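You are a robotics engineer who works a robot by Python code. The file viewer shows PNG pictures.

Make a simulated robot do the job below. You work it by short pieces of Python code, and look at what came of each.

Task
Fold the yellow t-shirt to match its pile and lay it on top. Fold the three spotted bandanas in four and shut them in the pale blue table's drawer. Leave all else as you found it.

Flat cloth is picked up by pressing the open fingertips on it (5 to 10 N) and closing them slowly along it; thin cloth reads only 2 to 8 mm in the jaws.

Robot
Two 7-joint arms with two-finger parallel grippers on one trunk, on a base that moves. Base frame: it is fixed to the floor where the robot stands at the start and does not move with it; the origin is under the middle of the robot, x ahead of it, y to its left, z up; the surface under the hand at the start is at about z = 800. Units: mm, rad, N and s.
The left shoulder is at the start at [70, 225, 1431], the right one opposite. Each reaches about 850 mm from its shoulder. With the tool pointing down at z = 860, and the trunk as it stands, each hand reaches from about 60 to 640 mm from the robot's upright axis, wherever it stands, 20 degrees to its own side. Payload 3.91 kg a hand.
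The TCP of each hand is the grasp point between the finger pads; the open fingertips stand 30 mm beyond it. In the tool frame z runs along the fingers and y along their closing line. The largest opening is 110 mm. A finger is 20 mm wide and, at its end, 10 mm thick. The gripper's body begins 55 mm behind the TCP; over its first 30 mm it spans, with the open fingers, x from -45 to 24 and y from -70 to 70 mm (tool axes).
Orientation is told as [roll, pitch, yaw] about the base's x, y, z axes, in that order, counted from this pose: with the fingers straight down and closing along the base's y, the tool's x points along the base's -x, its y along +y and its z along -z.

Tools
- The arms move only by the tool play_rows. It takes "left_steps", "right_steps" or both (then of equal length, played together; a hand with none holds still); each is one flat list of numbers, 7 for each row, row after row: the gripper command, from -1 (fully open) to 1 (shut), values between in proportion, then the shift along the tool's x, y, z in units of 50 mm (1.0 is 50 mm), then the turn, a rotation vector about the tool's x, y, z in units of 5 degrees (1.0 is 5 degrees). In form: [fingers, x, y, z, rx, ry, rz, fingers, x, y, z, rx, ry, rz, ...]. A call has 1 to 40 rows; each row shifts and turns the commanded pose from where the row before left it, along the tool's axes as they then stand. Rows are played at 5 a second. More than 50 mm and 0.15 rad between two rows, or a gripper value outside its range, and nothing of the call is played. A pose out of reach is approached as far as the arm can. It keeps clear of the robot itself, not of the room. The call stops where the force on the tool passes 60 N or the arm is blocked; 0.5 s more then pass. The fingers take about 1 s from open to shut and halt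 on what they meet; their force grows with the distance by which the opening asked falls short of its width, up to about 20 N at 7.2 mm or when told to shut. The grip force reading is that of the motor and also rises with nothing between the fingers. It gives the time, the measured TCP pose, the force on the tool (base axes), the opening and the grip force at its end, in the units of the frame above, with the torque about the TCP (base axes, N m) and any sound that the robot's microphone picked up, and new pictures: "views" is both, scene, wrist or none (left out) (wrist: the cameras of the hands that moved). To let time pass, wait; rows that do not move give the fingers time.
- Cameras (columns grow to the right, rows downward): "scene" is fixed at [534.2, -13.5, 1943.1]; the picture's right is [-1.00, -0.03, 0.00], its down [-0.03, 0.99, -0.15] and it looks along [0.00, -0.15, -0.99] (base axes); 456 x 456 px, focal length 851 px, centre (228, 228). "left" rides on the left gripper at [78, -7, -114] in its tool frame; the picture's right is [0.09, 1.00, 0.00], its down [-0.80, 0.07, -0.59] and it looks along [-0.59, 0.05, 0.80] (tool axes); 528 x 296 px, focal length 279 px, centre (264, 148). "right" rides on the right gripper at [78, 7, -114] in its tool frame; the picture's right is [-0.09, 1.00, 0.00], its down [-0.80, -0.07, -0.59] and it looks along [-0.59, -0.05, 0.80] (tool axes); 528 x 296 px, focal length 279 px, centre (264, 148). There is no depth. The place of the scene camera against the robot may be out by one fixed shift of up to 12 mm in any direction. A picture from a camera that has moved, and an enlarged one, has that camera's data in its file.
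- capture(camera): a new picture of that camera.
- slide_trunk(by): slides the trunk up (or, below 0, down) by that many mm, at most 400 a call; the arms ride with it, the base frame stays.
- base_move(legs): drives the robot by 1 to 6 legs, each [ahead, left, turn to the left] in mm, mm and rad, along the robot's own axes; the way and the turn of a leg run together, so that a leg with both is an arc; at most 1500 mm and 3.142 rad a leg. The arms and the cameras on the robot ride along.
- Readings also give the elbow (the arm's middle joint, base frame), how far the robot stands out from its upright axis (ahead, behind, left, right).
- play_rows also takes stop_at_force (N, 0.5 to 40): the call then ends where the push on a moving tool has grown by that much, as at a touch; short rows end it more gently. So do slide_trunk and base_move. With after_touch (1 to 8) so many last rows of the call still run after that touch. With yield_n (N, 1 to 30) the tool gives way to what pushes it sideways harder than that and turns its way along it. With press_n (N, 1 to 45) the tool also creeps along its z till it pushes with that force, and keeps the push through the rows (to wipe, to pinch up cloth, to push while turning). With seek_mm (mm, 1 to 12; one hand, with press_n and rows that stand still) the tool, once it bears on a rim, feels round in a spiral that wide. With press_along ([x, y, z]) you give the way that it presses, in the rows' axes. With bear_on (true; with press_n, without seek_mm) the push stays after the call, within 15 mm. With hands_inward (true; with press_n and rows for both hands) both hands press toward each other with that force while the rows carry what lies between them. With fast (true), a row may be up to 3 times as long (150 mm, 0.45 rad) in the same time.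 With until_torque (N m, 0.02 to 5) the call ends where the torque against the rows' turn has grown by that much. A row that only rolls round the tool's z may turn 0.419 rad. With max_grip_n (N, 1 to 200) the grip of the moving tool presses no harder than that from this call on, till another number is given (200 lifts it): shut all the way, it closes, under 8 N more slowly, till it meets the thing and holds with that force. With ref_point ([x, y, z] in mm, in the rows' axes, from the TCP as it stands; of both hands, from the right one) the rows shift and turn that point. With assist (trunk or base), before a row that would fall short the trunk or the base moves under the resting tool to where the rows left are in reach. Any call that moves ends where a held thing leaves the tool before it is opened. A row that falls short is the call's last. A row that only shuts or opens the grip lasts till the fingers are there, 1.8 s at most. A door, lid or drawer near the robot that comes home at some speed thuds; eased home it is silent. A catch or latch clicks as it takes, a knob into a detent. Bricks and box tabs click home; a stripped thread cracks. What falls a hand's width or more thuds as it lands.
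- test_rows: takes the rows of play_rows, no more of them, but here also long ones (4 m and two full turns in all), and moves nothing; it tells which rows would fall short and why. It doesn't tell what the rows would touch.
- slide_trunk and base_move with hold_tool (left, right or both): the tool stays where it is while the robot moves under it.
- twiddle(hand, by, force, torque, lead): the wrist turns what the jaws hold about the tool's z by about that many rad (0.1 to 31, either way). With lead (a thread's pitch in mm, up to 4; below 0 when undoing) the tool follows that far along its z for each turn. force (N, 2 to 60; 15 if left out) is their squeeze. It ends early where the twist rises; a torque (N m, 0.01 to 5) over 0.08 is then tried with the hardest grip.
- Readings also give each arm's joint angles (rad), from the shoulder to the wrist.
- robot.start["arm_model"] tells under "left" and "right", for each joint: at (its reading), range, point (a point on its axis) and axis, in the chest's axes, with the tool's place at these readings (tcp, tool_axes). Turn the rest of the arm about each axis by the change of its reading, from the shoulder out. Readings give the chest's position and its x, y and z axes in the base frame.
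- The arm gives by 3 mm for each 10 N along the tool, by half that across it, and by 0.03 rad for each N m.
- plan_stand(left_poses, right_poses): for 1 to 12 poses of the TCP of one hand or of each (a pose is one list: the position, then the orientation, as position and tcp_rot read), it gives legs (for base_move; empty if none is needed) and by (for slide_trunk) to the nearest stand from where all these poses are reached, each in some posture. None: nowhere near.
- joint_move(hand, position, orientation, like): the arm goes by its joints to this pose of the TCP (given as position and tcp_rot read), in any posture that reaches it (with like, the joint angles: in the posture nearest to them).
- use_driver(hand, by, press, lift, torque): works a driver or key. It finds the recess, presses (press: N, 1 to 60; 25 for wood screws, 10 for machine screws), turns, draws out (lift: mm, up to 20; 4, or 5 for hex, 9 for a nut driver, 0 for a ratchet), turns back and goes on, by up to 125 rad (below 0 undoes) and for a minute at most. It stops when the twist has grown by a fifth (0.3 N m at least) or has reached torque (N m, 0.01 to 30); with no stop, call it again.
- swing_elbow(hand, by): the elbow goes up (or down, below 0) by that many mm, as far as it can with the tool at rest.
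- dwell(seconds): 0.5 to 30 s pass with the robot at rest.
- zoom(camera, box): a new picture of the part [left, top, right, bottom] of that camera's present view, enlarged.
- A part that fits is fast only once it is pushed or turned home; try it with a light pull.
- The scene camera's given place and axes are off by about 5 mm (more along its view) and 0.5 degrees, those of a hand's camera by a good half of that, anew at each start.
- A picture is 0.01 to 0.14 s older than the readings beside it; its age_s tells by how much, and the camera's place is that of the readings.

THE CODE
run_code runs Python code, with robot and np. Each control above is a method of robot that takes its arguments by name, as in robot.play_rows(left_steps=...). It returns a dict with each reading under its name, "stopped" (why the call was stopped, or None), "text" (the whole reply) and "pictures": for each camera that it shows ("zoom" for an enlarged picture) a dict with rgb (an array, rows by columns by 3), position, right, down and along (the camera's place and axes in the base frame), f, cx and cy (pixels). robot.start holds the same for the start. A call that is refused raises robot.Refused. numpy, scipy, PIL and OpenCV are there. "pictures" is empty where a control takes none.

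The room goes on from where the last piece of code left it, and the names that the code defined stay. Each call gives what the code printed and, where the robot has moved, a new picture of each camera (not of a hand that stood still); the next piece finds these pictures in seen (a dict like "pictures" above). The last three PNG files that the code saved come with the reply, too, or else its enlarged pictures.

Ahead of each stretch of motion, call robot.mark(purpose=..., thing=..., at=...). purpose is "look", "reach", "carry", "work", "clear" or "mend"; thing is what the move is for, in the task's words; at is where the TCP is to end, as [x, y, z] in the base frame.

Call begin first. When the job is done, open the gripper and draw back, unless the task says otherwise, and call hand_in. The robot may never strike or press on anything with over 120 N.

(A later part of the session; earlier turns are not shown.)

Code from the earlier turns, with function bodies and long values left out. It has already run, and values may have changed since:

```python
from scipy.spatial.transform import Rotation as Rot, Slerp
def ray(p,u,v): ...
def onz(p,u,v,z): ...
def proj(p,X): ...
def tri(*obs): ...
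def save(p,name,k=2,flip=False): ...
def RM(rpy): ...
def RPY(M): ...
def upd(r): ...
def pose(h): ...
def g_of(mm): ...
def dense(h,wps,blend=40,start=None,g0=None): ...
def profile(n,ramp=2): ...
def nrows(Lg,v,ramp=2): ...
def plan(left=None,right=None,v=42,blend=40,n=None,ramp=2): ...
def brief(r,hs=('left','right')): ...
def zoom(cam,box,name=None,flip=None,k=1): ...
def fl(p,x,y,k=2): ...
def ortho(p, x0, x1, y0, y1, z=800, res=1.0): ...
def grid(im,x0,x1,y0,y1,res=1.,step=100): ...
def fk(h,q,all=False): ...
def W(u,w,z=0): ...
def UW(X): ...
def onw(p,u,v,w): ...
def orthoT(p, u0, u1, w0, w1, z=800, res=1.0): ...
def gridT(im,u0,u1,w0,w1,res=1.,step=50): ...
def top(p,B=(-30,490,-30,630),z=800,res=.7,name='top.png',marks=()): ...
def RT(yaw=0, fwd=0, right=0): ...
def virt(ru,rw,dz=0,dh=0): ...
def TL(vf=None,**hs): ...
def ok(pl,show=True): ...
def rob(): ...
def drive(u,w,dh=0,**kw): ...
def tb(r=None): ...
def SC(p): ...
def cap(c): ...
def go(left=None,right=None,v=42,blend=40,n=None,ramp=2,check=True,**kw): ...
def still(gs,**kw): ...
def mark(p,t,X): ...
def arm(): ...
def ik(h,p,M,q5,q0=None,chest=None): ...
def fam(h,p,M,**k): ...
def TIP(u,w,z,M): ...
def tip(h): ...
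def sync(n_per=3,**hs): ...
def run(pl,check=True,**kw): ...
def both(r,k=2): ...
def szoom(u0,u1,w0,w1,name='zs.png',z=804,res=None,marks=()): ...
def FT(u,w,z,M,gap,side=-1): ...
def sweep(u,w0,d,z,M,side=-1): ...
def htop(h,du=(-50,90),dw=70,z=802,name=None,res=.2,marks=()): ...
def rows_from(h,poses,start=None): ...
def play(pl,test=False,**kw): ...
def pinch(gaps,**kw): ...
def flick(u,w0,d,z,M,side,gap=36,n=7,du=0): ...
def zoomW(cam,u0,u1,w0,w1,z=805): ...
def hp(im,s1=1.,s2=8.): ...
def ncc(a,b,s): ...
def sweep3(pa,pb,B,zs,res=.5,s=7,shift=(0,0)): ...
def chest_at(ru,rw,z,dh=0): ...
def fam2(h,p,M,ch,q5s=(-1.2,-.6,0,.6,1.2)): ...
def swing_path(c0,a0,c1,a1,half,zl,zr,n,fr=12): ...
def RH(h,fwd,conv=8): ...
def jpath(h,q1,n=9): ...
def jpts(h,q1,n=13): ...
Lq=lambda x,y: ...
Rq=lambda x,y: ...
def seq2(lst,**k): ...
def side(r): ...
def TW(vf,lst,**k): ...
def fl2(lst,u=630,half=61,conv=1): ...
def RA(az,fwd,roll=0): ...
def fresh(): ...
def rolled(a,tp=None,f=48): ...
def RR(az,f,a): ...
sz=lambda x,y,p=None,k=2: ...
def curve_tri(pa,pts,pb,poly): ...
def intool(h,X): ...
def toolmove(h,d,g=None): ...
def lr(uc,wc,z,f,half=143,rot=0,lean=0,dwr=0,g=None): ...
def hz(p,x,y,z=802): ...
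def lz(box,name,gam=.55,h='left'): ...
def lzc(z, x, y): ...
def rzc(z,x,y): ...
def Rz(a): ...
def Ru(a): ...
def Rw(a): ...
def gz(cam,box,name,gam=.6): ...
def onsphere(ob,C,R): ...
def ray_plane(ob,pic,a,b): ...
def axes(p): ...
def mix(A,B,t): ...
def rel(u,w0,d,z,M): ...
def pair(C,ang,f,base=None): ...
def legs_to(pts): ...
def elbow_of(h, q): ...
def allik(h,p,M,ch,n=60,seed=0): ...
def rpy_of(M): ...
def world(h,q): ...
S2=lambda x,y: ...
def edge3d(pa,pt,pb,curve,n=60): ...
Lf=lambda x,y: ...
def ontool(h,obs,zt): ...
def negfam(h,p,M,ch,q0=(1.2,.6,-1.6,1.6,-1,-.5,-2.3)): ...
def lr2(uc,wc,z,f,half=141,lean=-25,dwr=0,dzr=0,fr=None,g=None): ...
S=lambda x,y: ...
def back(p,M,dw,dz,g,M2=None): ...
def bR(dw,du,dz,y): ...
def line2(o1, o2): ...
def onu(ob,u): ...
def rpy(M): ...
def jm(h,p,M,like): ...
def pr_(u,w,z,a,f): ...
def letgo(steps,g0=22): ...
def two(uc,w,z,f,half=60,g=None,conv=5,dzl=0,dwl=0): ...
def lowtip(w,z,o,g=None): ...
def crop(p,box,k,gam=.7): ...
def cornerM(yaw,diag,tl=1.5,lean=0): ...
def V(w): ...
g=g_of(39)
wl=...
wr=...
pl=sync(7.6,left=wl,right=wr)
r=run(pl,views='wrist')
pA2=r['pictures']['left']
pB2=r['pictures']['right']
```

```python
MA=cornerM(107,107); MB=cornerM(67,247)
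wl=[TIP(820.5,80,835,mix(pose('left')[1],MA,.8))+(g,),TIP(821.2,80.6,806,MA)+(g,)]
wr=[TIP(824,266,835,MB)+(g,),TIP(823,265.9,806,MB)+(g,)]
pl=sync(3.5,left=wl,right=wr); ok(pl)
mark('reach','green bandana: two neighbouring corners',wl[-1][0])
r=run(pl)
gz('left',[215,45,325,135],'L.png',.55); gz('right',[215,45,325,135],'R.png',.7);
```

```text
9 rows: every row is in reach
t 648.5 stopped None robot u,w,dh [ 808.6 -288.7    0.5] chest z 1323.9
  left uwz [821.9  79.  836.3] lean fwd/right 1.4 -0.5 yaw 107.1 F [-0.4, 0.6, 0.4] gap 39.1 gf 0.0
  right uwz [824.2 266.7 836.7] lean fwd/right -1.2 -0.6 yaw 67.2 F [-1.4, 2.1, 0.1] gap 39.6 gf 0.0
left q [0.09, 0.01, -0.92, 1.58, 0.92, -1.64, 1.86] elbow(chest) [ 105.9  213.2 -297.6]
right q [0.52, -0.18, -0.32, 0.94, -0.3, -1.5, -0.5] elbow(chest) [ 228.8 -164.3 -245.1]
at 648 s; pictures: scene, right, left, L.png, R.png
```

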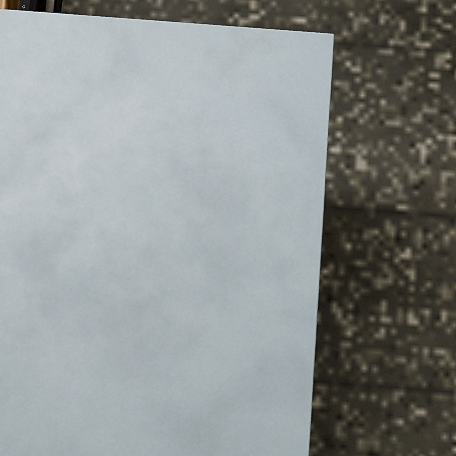

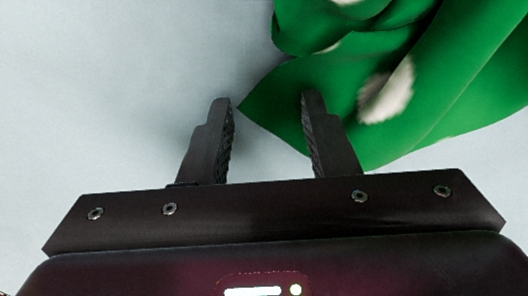

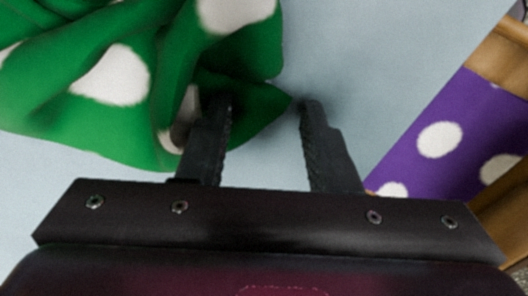

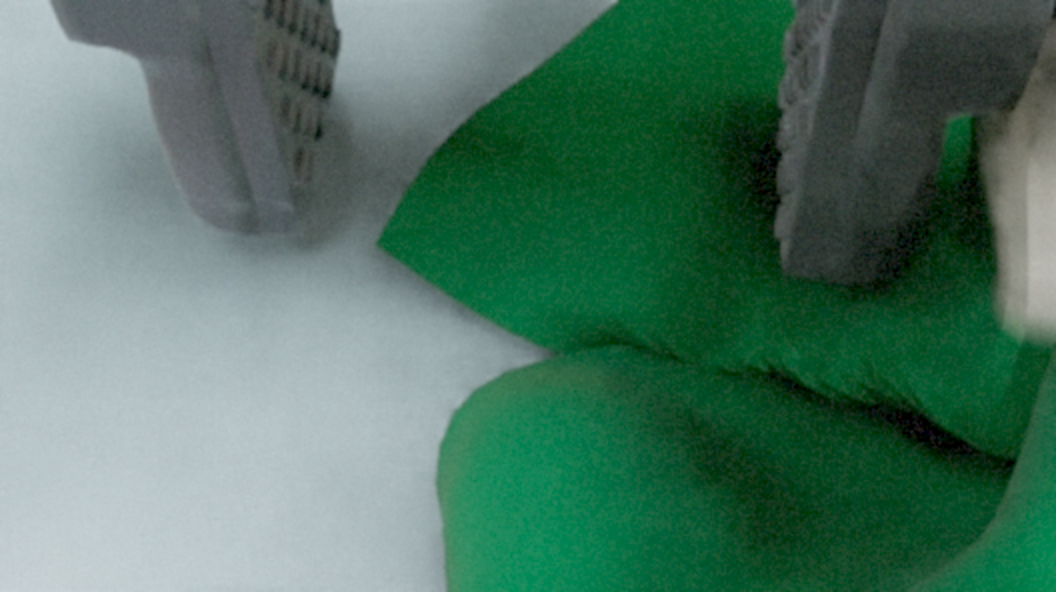

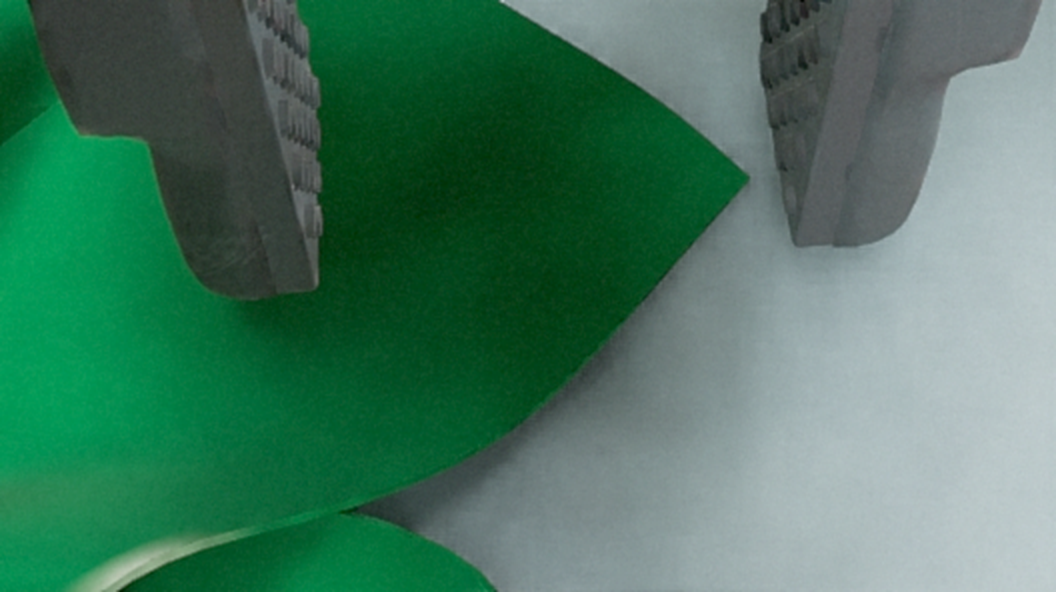

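```python
zA=gz('left',[215,45,325,135],'L.png',.45); zB=gz('right',[215,45,325,135],'R.png',.7)
for q in [(377,243),(450,135),(610,5),(555,350)]:
    X=onz(*fl(zA,*q),801.5); print(q,UW(X).round(1),intool('left',X).round(1))
X=onz(*fl(zB,749,178),801.3); print(UW(X).round(1),intool('right',X).round(1))
for h,p_,qs in (('left',zA,[(292,232),(785,276)]),('right',zB,[(795,246),(318,290)])):
    print([ontool(h,fl(p_,*q),0).round(1) for q in qs])
```

```text
(377, 243) [832.7  65.3 801.5] [ 6.4 17.1  4.4]
(450, 135) [820.2  66.8 801.5] [-5.1 12.1  4.5]
(610, 5) [801.1  75.1 801.5] [-20.9  -1.5   4.9]
(555, 350) [835.8  83.6 801.5] [14.8  0.6  4.8]
[829.7 281.8 801.3] [ -0.7 -16.9   5. ]
[array([ 8.1, 23.9, -0. ]), array([  8.5, -18.4,  -0. ])]
[array([  8.9, -19.1,   0. ]), array([ 9.4, 21.9, -0. ])]
at 648 s; pictures: L.png, R.png
```

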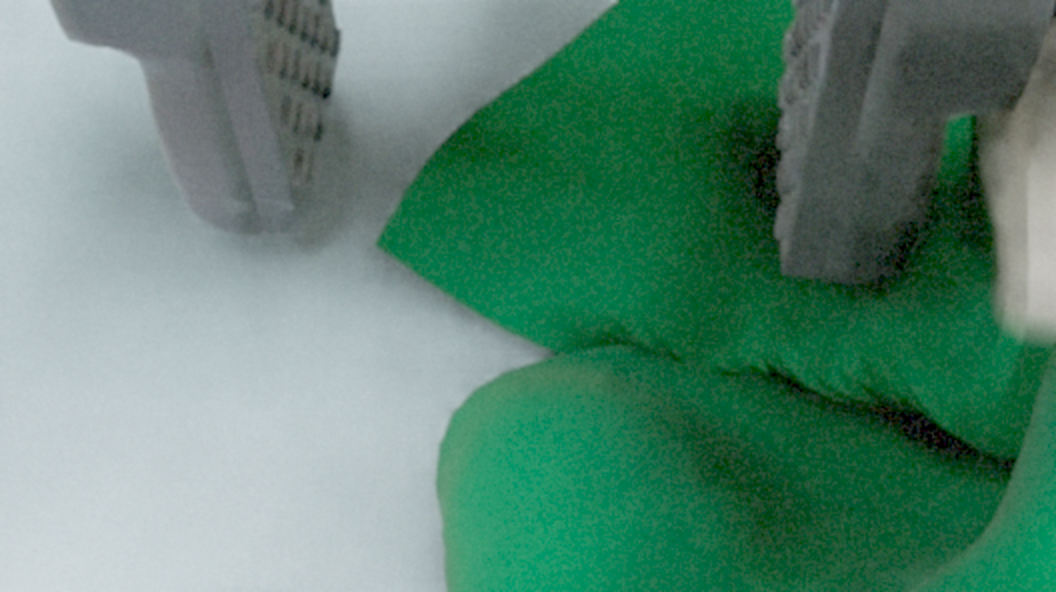

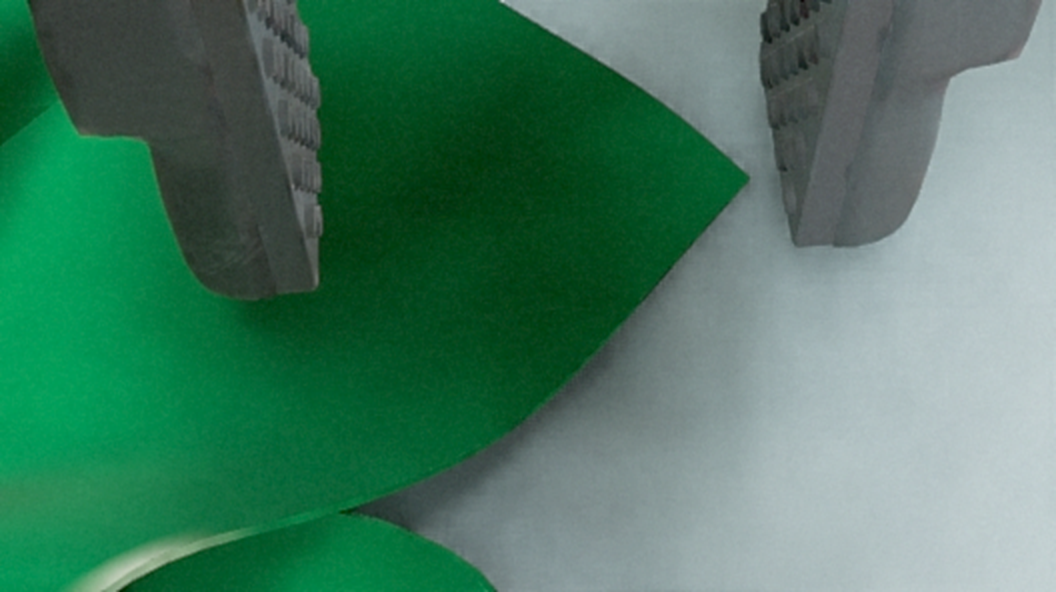

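```python
p,M=pose('left'); T=p+30*M[:,2]; piv=T-22*M[:,1]
Q=Rz(10); T2=piv+Q@(T-piv); T2[2]=805; MA2=cornerM(117,117)
print(UW(piv),UW(T2))
r=go(left=[(T2-30*MA2[:,2],MA2,g)],n=3)
r=pinch({'left':39,'right':39},force=7,n_wait=5)
gz('left',[215,45,325,135],'L.png',.45); gz('right',[215,45,325,135],'R.png',.7);
```

```text
[815.1 100.7 806.9] [825.1  81.2 805. ]
t 649.3 stopped None robot u,w,dh [ 808.6 -288.7    0.5] chest z 1323.9
  left uwz [825.9  81.3 834.9] lean fwd/right 1.1 -0.7 yaw 117.1 F [0.1, 0.8, 0.7] gap 39.1 gf 0.1
  right uwz [824.3 266.7 836.8] lean fwd/right -1.2 -0.6 yaw 67.2 F [-1.3, 2.0, 0.0] gap 39.6 gf 0.1
t 658.1 stopped None robot u,w,dh [ 808.6 -288.7    0.5] chest z 1324.0
  left uwz [825.4  81.8 832. ] lean fwd/right 1.5 -0.2 yaw 116.9 F [-0.7, 0.3, 8.3] gap 2.2 gf 19.6
  right uwz [823.1 266.9 831.1] lean fwd/right -1.4 -0.6 yaw 67.5 F [0.8, -1.7, 5.4] gap 2.6 gf 2.6
left q [0.09, -0.02, -0.91, 1.53, 0.99, -1.61, 1.95] elbow(chest) [ 108.8  201.1 -296.7]
right q [0.53, -0.19, -0.32, 0.9, -0.3, -1.48, -0.5] elbow(chest) [ 233.1 -163.5 -242.6]
at 658 s; pictures: scene, right, left, r.png, L.png, R.png
```

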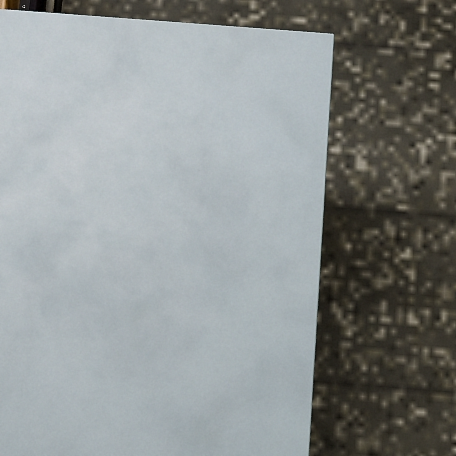

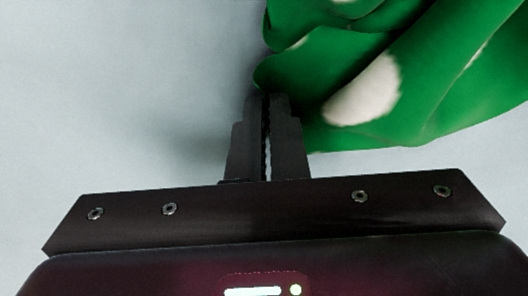

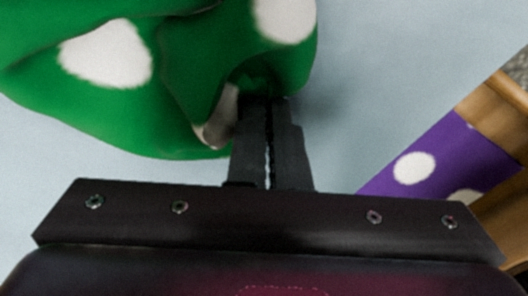

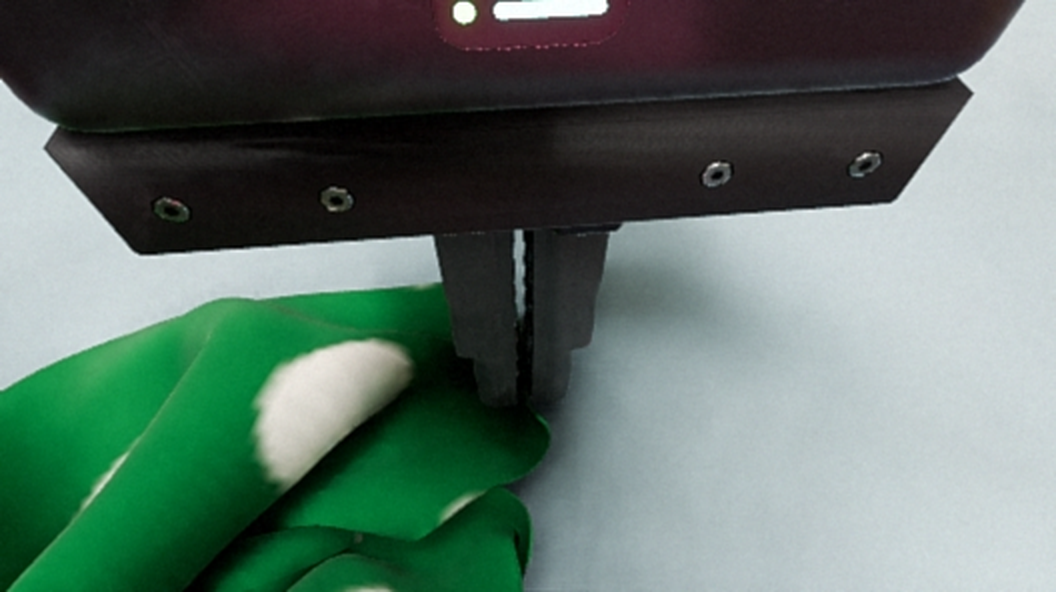

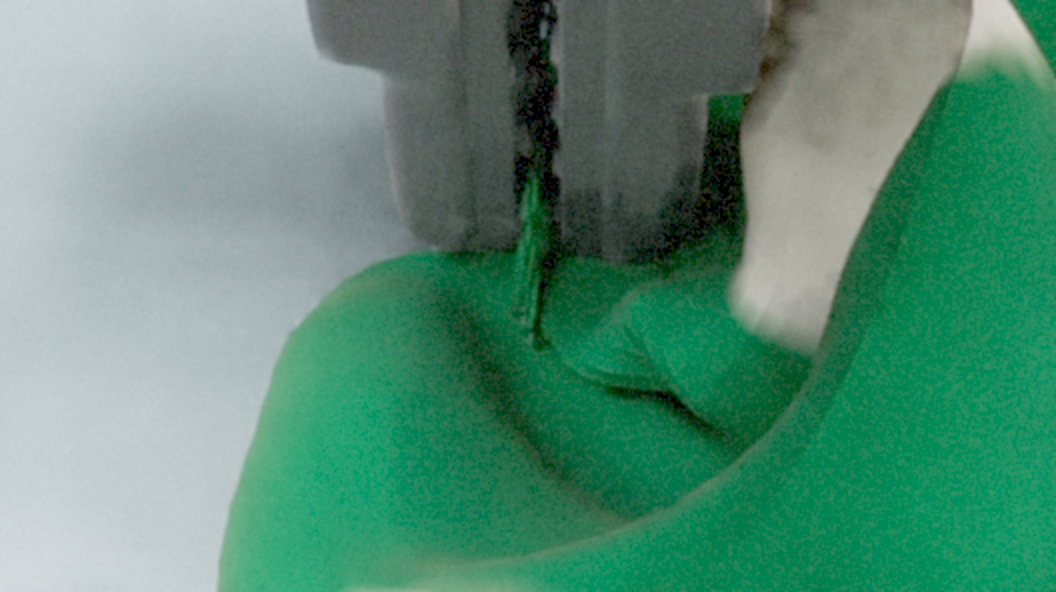

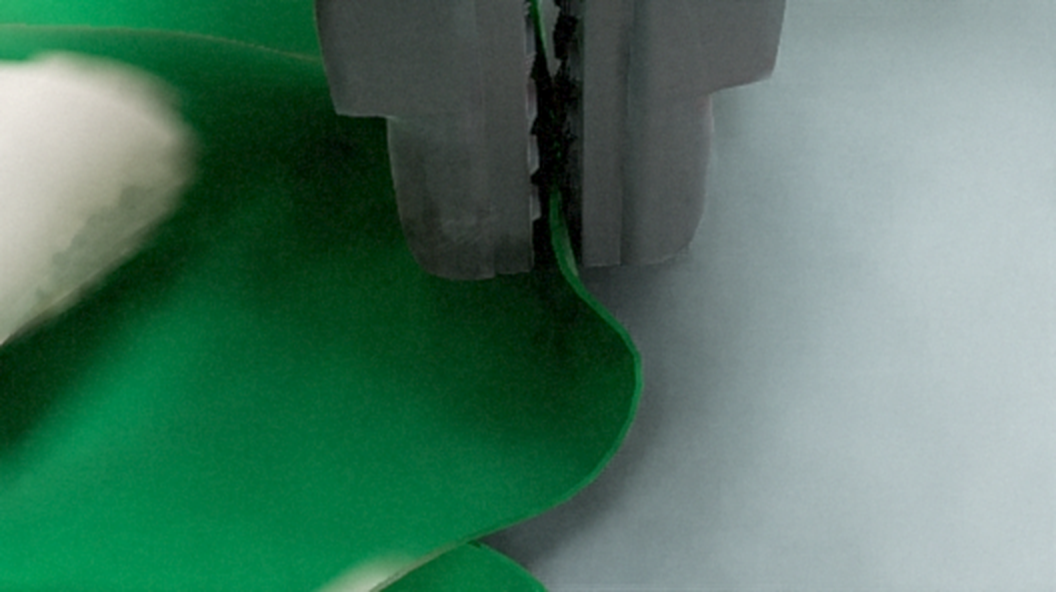

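```python
mark('work','green bandana: spread it between the hands',pose('left')[0]+[0,0,116])
r=upd(robot.slide_trunk(by=116)); tb(r)
pLc=cap('left'); pRc=cap('right'); save(pLc,'l.png',2,True); save(pRc,'r.png',2,True)
wl=[TIP(790,98,955,RT(65,22)),TIP(745,125,1005,RT(12,38)),TIP(700,155,1070,RT(-40,38,10)),TIP(669,178,1140,RT(-90,30,22))]
wr=[TIP(860,262,955,RT(72,12)),TIP(900,242,1005,RT(78,20)),TIP(935,212,1070,RT(84,27,-10)),TIP(948,178,1140,RT(90,30,-22))]
pl=sync(7.4,left=wl,right=wr); ok(pl)
print(max(Rot.from_matrix(a[1].T@b[1]).magnitude() for a,b in zip(pl['left'],pl['left'][1:])))
```

```text
t 660.1 stopped None robot u,w,dh [ 808.6 -288.7    0.5] chest z 1439.3
  left uwz [825.3  81.5 944.4] lean fwd/right 1.3 -0.4 yaw 116.8 F [0.5, 1.1, 1.3] gap 2.2 gf 20.0
  right uwz [823.9 266.3 942.2] lean fwd/right -1.4 -0.6 yaw 67.2 F [0.7, -0.9, -0.6] gap 1.9 gf 19.8
    32 rows: every row is in reach
0.12898799549567502
at 660 s; pictures: scene, right, left, l.png, r.png
```

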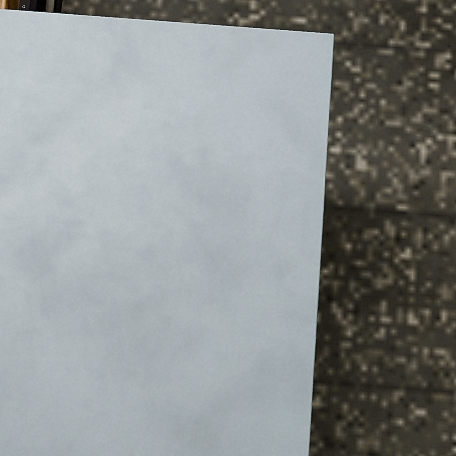

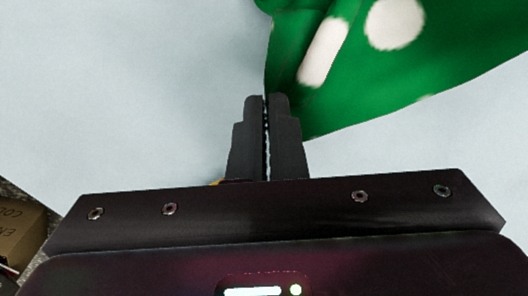

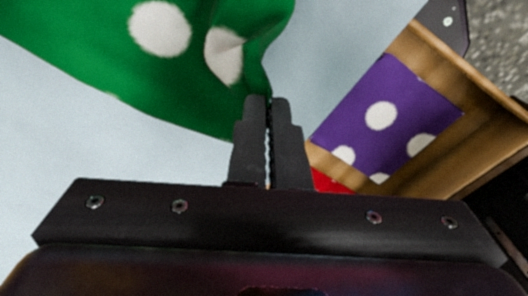

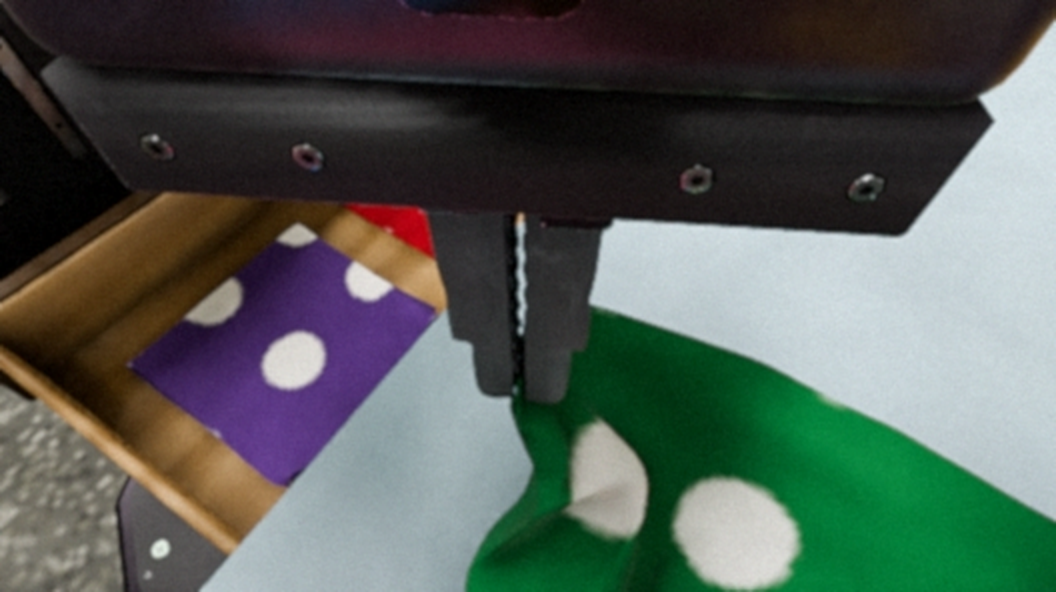

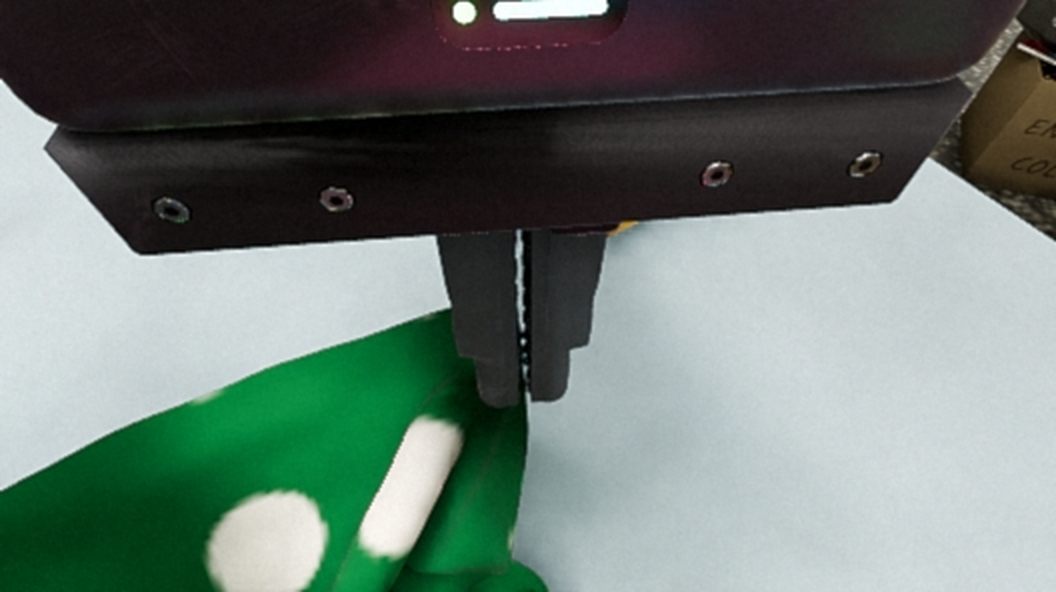

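```python
mark('work','green bandana: spread it between the hands',wl[-1][0])
r=run(pl,views='wrist'); both(r)
```

```text
t 668.9 stopped None robot u,w,dh [ 808.6 -288.7    0.5] chest z 1439.7
  left uwz [ 658.7  163.3 1168.6] lean fwd/right 30.0 24.9 yaw -101.3 F [4.0, -0.9, -1.6] gap 2.2 gf 19.8
  right uwz [ 957.9  163.5 1167.7] lean fwd/right 30.1 -25.4 yaw 101.9 F [-4.1, 0.7, -1.1] gap 1.9 gf 19.8
left q [0.44, 0.98, -0.48, 2.23, -1.23, -0.51, 0.58] elbow(chest) [ 155.1  469.  -150.2]
right q [0.74, 1.15, -0.88, 2.26, -1.03, -0.43, 0.66] elbow(chest) [ 167.6 -492.5  -92.1]
at 669 s; pictures: scene, right, left, l.png, r.png
```

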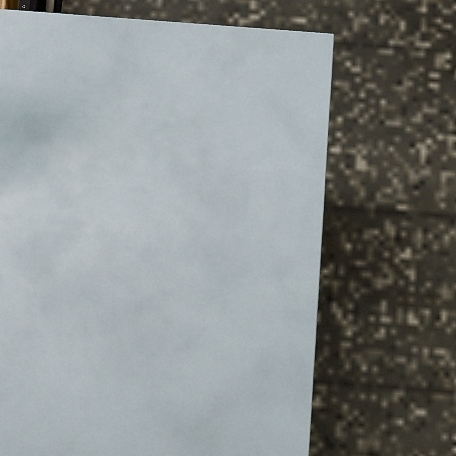

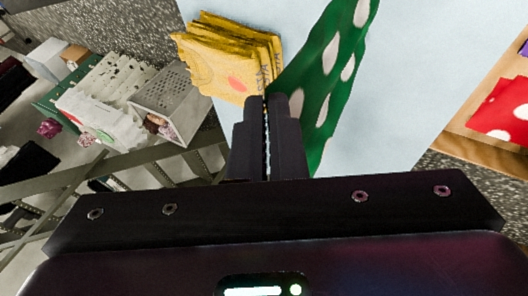

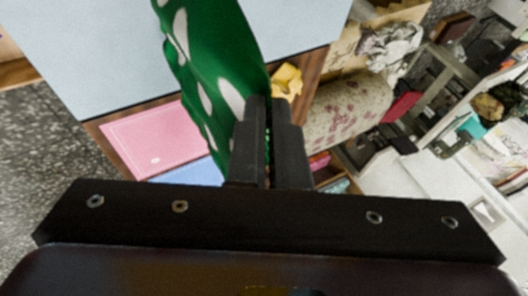

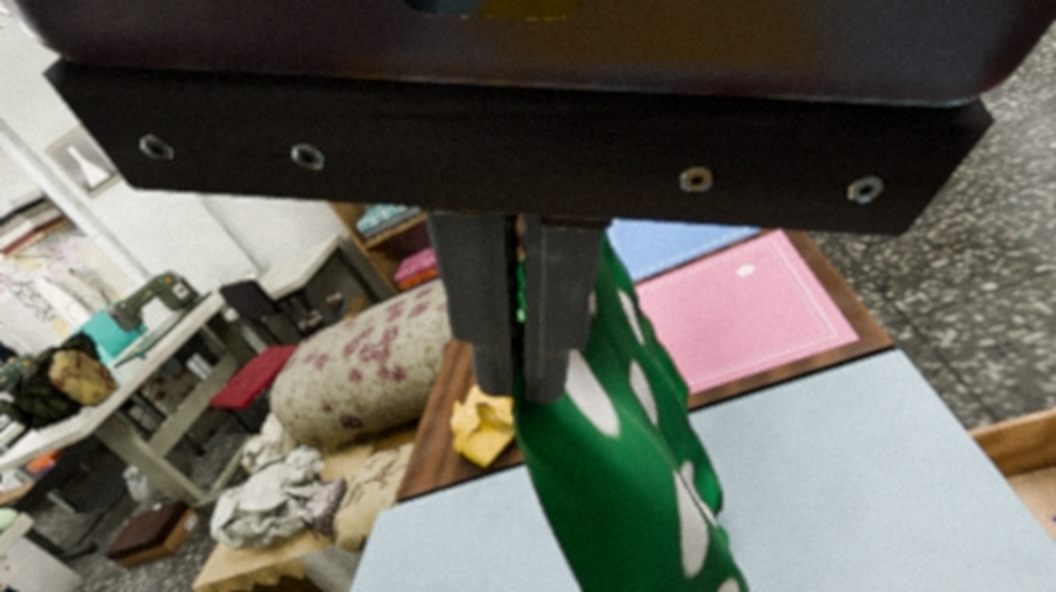

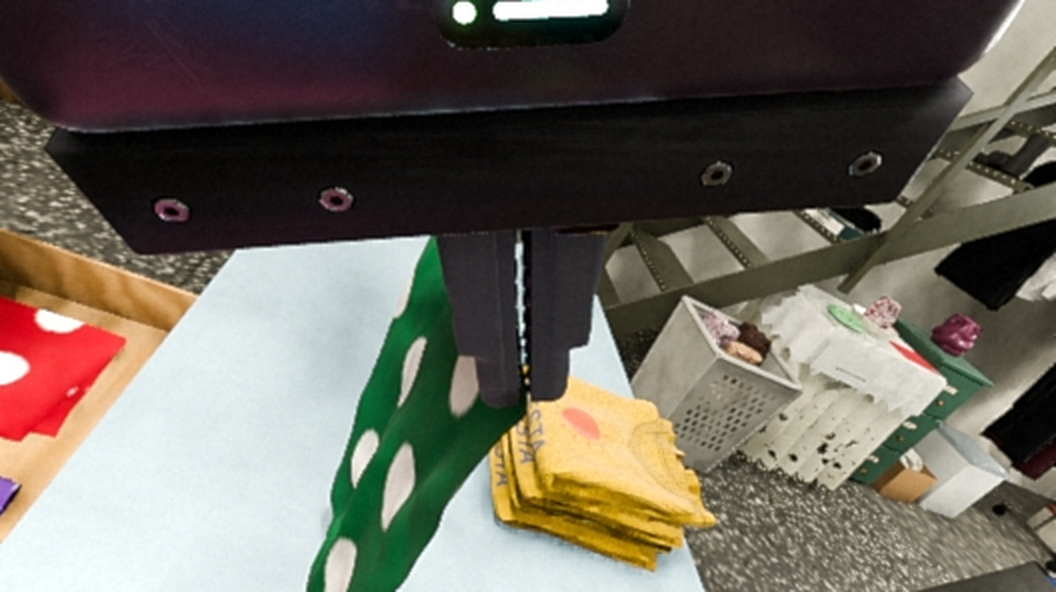

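```python
mark('carry','green bandana: to the free part of the table',W(80,-55,1168))
r=drive(229,-508)
pLc=cap('left'); pRc=cap('right'); save(pLc,'l.png',2,True); save(pRc,'r.png',2,True)
print(tip('left'),tip('right'))
```

```text
t 673.4 stopped None robot u,w,dh [ 229.4 -506.7    0.1] chest z 1439.7
  left uwz [  75.8  -53.  1168.3] lean fwd/right 30.1 25.0 yaw -101.5 F [4.6, -0.2, -1.0] gap 2.2 gf 19.9
  right uwz [ 374.9  -54.4 1168.1] lean fwd/right 30.2 -25.3 yaw 101.7 F [-2.8, 0.4, -0.7] gap 1.9 gf 20.6
[  87.   -39.1 1144.2] [ 363.6  -40.4 1144.1]
at 674 s; pictures: scene, right, left, l.png, r.png
```

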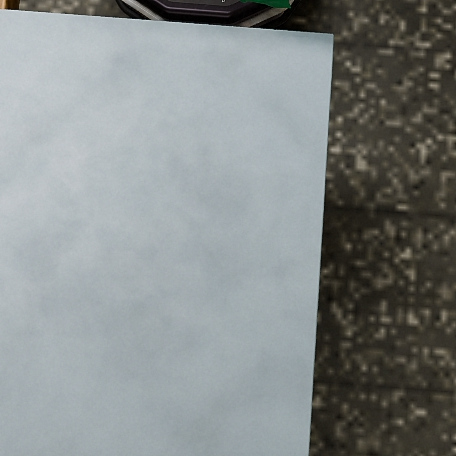

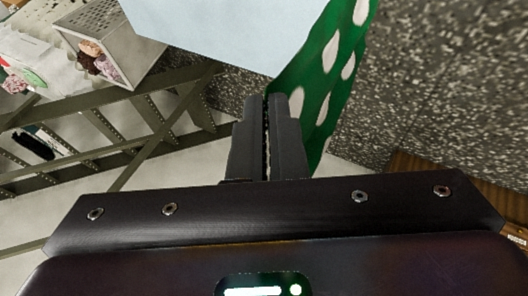

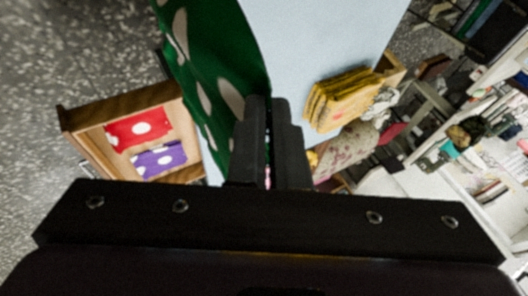

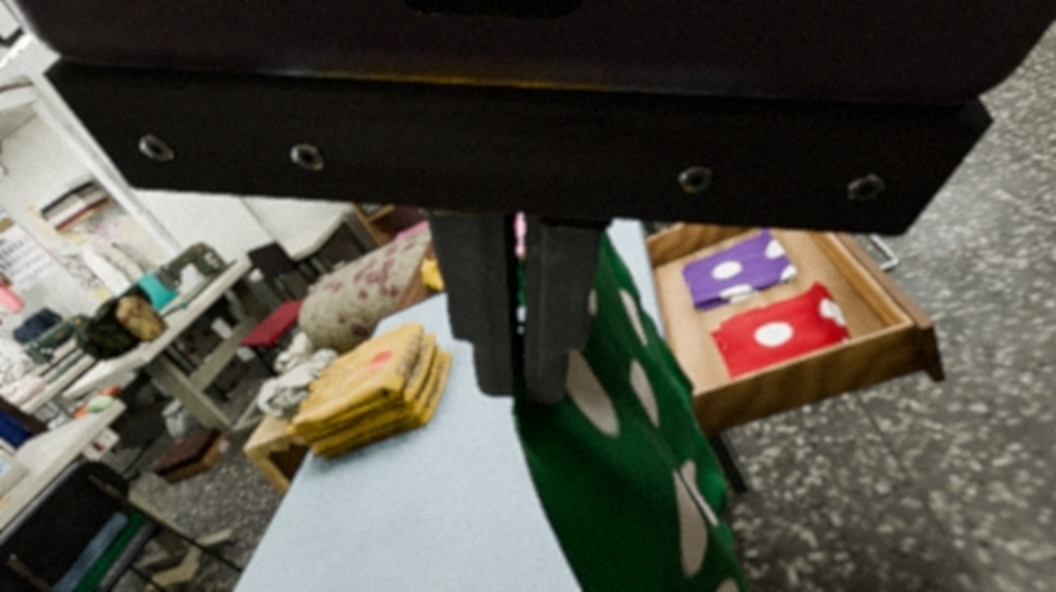

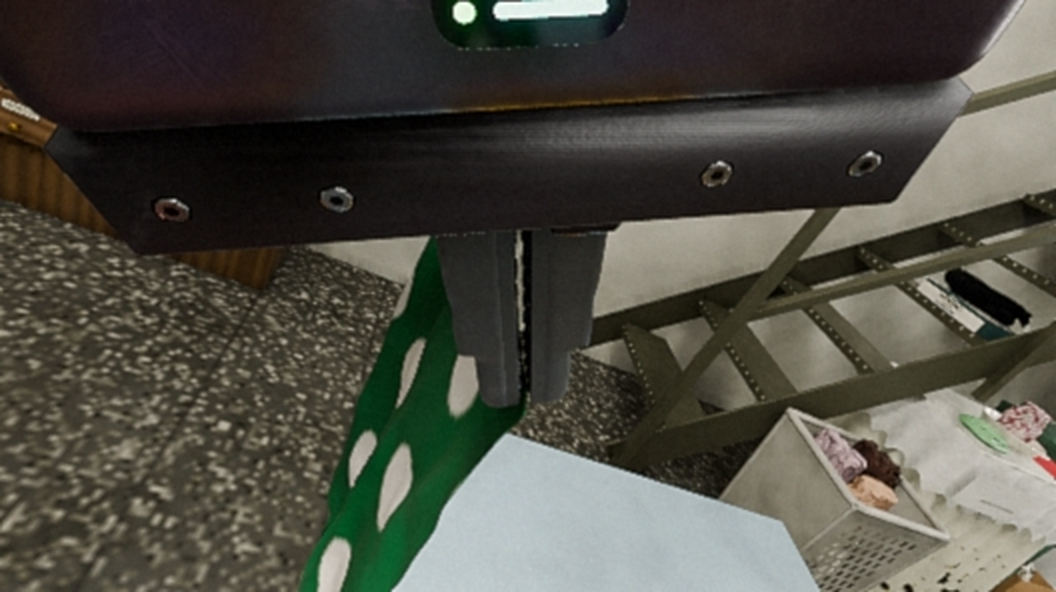

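```python
pS=cap('scene'); print([UW(onz(pS,*q,845)).round(1) for q in [(243,1),(288,8)]])
def lr3(uc,wc,z,f,half=137.5,lean=22,g=None,dwr=0):
    return TIP(uc-half,wc,z,RT(-90,f,lean))+(g,),TIP(uc+half,wc+dwr,z,RT(90,f,-lean))+(g,)
way=[lr3(226,-54,1100,24),lr3(226,-52,975,16)]
pl=sync(3.5,left=[x[0] for x in way],right=[x[1] for x in way]); ok(pl)
mark('work','green bandana: lay it flat',way[-1][0][0]-[0,0,100])
r=run(pl)
r=upd(robot.slide_trunk(by=-100)); tb(r)
pLc=cap('left'); pRc=cap('right'); save(pLc,'l.png',2,True); save(pRc,'r.png',2,True)
```

```text
[array([131.1, -26.7, 845. ]), array([ 69.4, -21.8, 845. ])]
    9 rows: every row is in reach
t 677.4 stopped None robot u,w,dh [ 229.3 -506.7    0.1] chest z 1439.7
  left uwz [  78.   -59.6 1001.1] lean fwd/right 15.8 23.1 yaw -96.4 F [3.6, 0.0, -0.1] gap 2.2 gf 19.9
  right uwz [ 375.4  -59.6 1001.4] lean fwd/right 15.9 -22.8 yaw 96.3 F [-2.9, 1.2, 1.9] gap 1.9 gf 20.0
left q [0.32, 0.83, -0.68, 1.82, -1.02, -0.5, 0.26] elbow(chest) [ 146.8  437.2 -196.2]
right q [0.57, 0.95, -1.04, 1.85, -0.87, -0.4, 0.39] elbow(chest) [ 176.3 -458.5 -153. ]
t 679.2 stopped None robot u,w,dh [ 229.3 -506.7    0.1] chest z 1338.9
  left uwz [ 77.5 -59.8 902.1] lean fwd/right 15.8 23.1 yaw -96.4 F [3.8, -0.3, -0.5] gap 2.2 gf 20.0
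  right uwz [375.4 -59.7 902.4] lean fwd/right 15.9 -22.8 yaw 96.3 F [-3.8, -0.7, 1.2] gap 1.9 gf 20.1
at 679 s; pictures: scene, right, left, l.png, r.png
```

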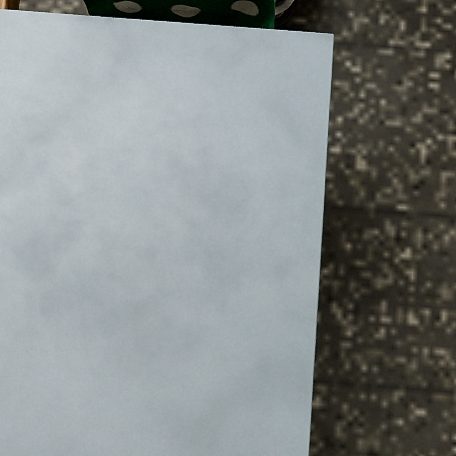

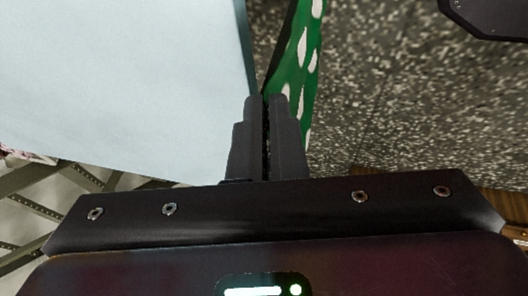

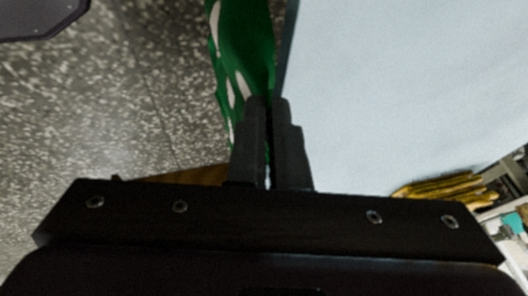

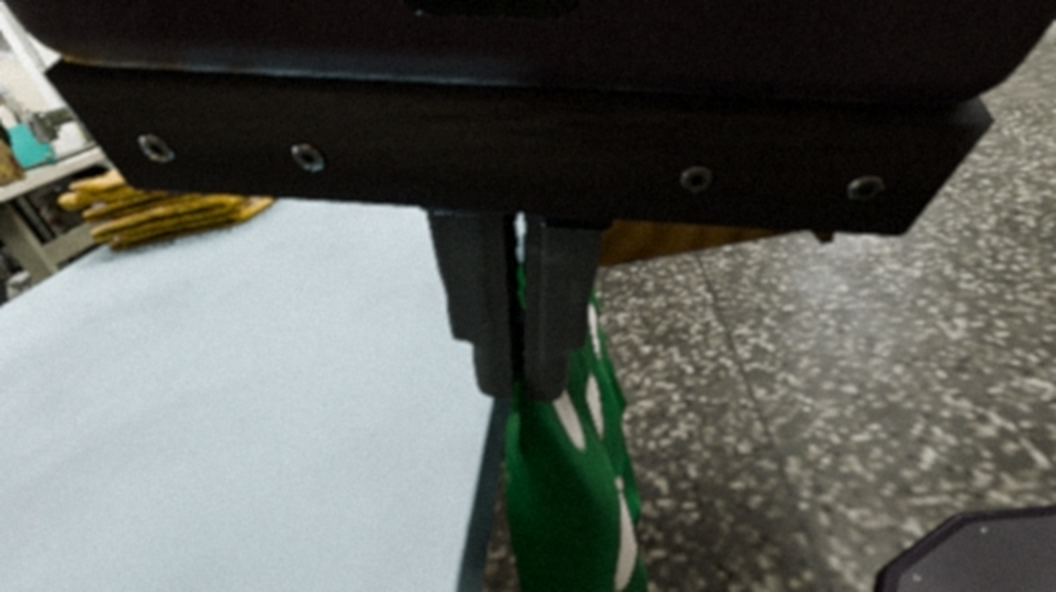

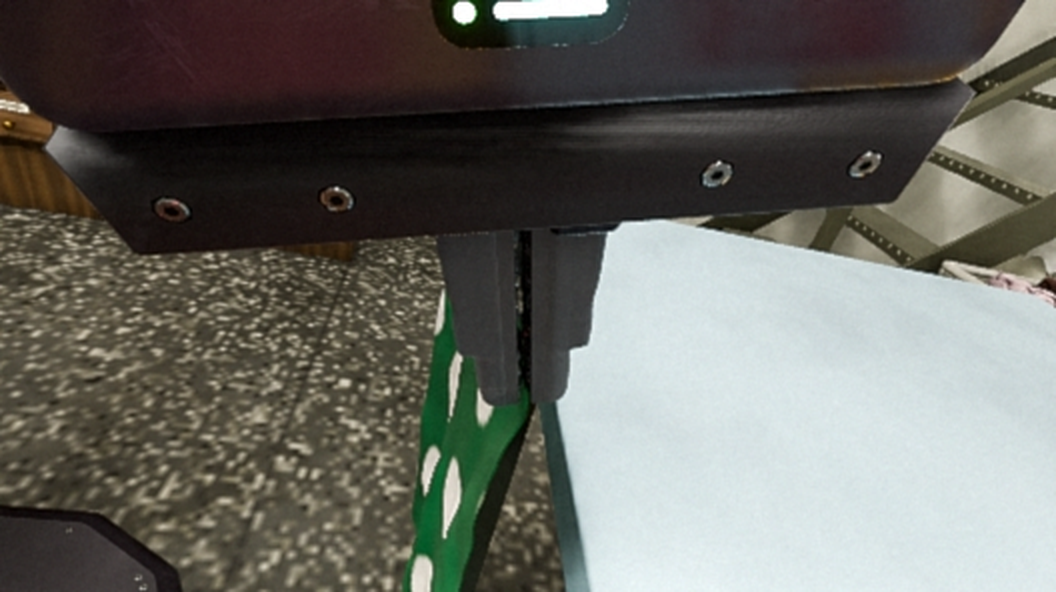

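```python
mark('work','green bandana: lay it flat',W(78,172,902))
r=drive(228,-275)
pS=gz('scene',[0,0,330,330],'S.png',0.7)
a,b=lr3(226,318,870,22,half=135.5)
pl=plan(left=[a],right=[b],v=20); ok(pl)
```

```text
t 681.2 stopped None robot u,w,dh [ 228.9 -266.2   -0.1] chest z 1338.9
  left uwz [ 78.  179.3 900.8] lean fwd/right 15.7 23.0 yaw -96.4 F [3.1, 0.1, -0.8] gap 2.2 gf 20.2
  right uwz [374.9 178.8 900.9] lean fwd/right 15.9 -22.7 yaw 96.2 F [-3.1, 2.6, -0.8] gap 1.9 gf 19.9
    9 rows: every row is in reach
at 682 s; pictures: scene, right, left, S.png
```

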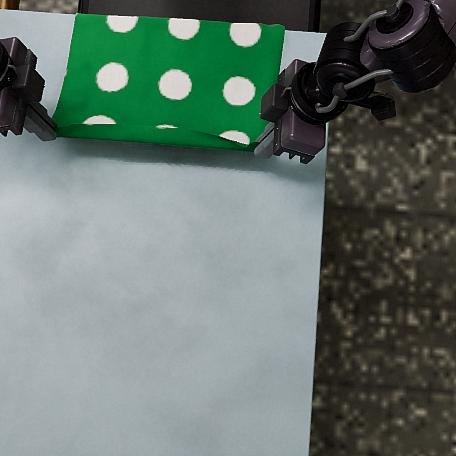

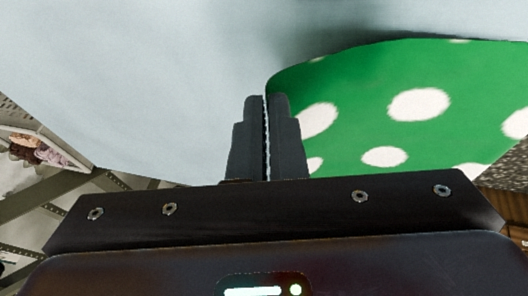

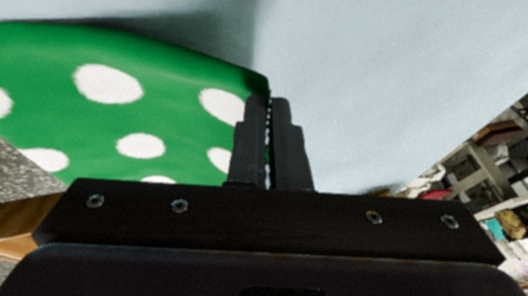

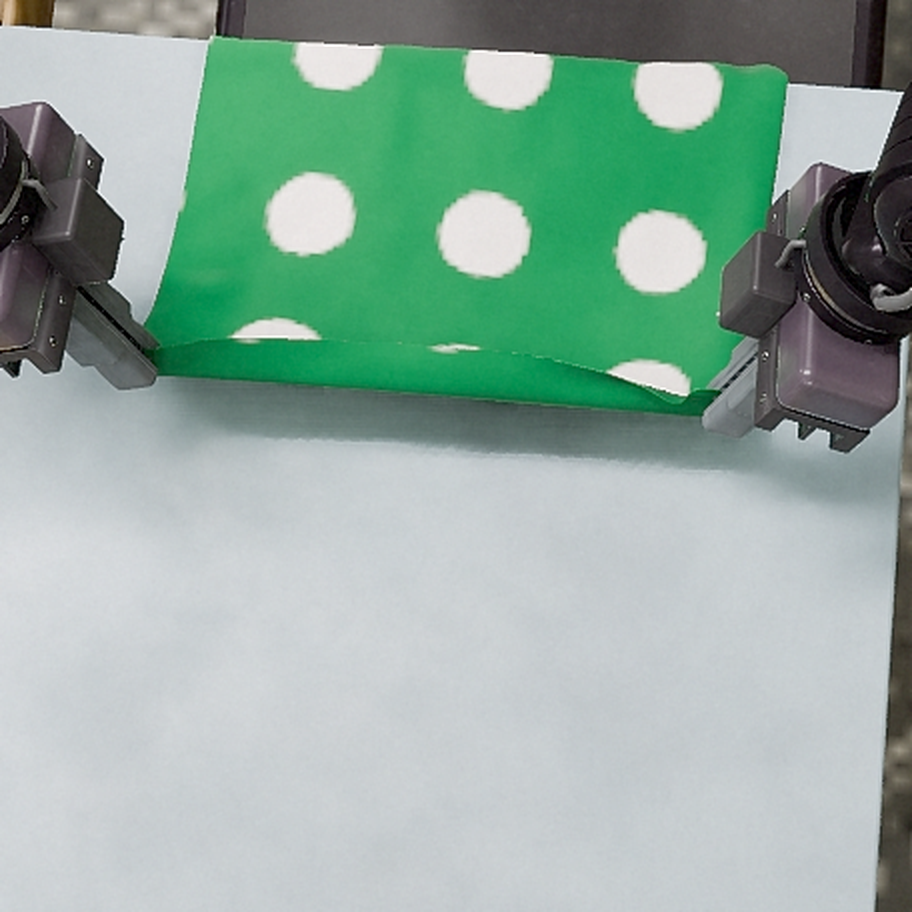

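```python
S=lambda x,y:(pS,x/2,y/2)
print([UW(onz(*S(*q),802)).round(1) for q in [(208,45),(786,90),(186,195),(775,190),(310,213),(484,234),(660,252)]])
a,b=lr3(224,312,868,18,half=134,lean=34)
pl=plan(left=[a],right=[b],v=20); ok(pl)
mark('work','green bandana: lay it flat',a[0])
r=run(pl,views='wrist'); both(r)
pS=gz('scene',[0,0,330,330],'S.png',0.7)
```

```text
[array([365.8,  -3.5, 802. ]), array([ 70.2,  -3.7, 802. ]), array([368.2,  76.6, 802. ]), array([ 71.9,  49.5, 802. ]), array([304.8,  80.9, 802. ]), array([216.3,  84.6, 802. ]), array([127.2,  86.7, 802. ])]
    9 rows: every row is in reach
t 684.7 stopped None robot u,w,dh [ 228.9 -266.4   -0.1] chest z 1338.9
  left uwz [ 73.4 302.6 892.7] lean fwd/right 18.2 35.5 yaw -102.0 F [2.2, -1.1, -1.5] gap 2.2 gf 19.9
  right uwz [374.6 303.2 892.5] lean fwd/right 18.3 -35.2 yaw 101.7 F [-1.3, -0.2, -0.5] gap 1.9 gf 20.1
left q [0.59, 0.61, -0.69, 1.24, -1.04, -0.18, -0.07] elbow(chest) [ 219.4  386.3 -200. ]
right q [0.76, 0.7, -1.03, 1.28, -0.88, -0.03, 0.11] elbow(chest) [ 237.7 -405.7 -165.9]
at 685 s; pictures: scene, right, left, l.png, r.png, S.png
```

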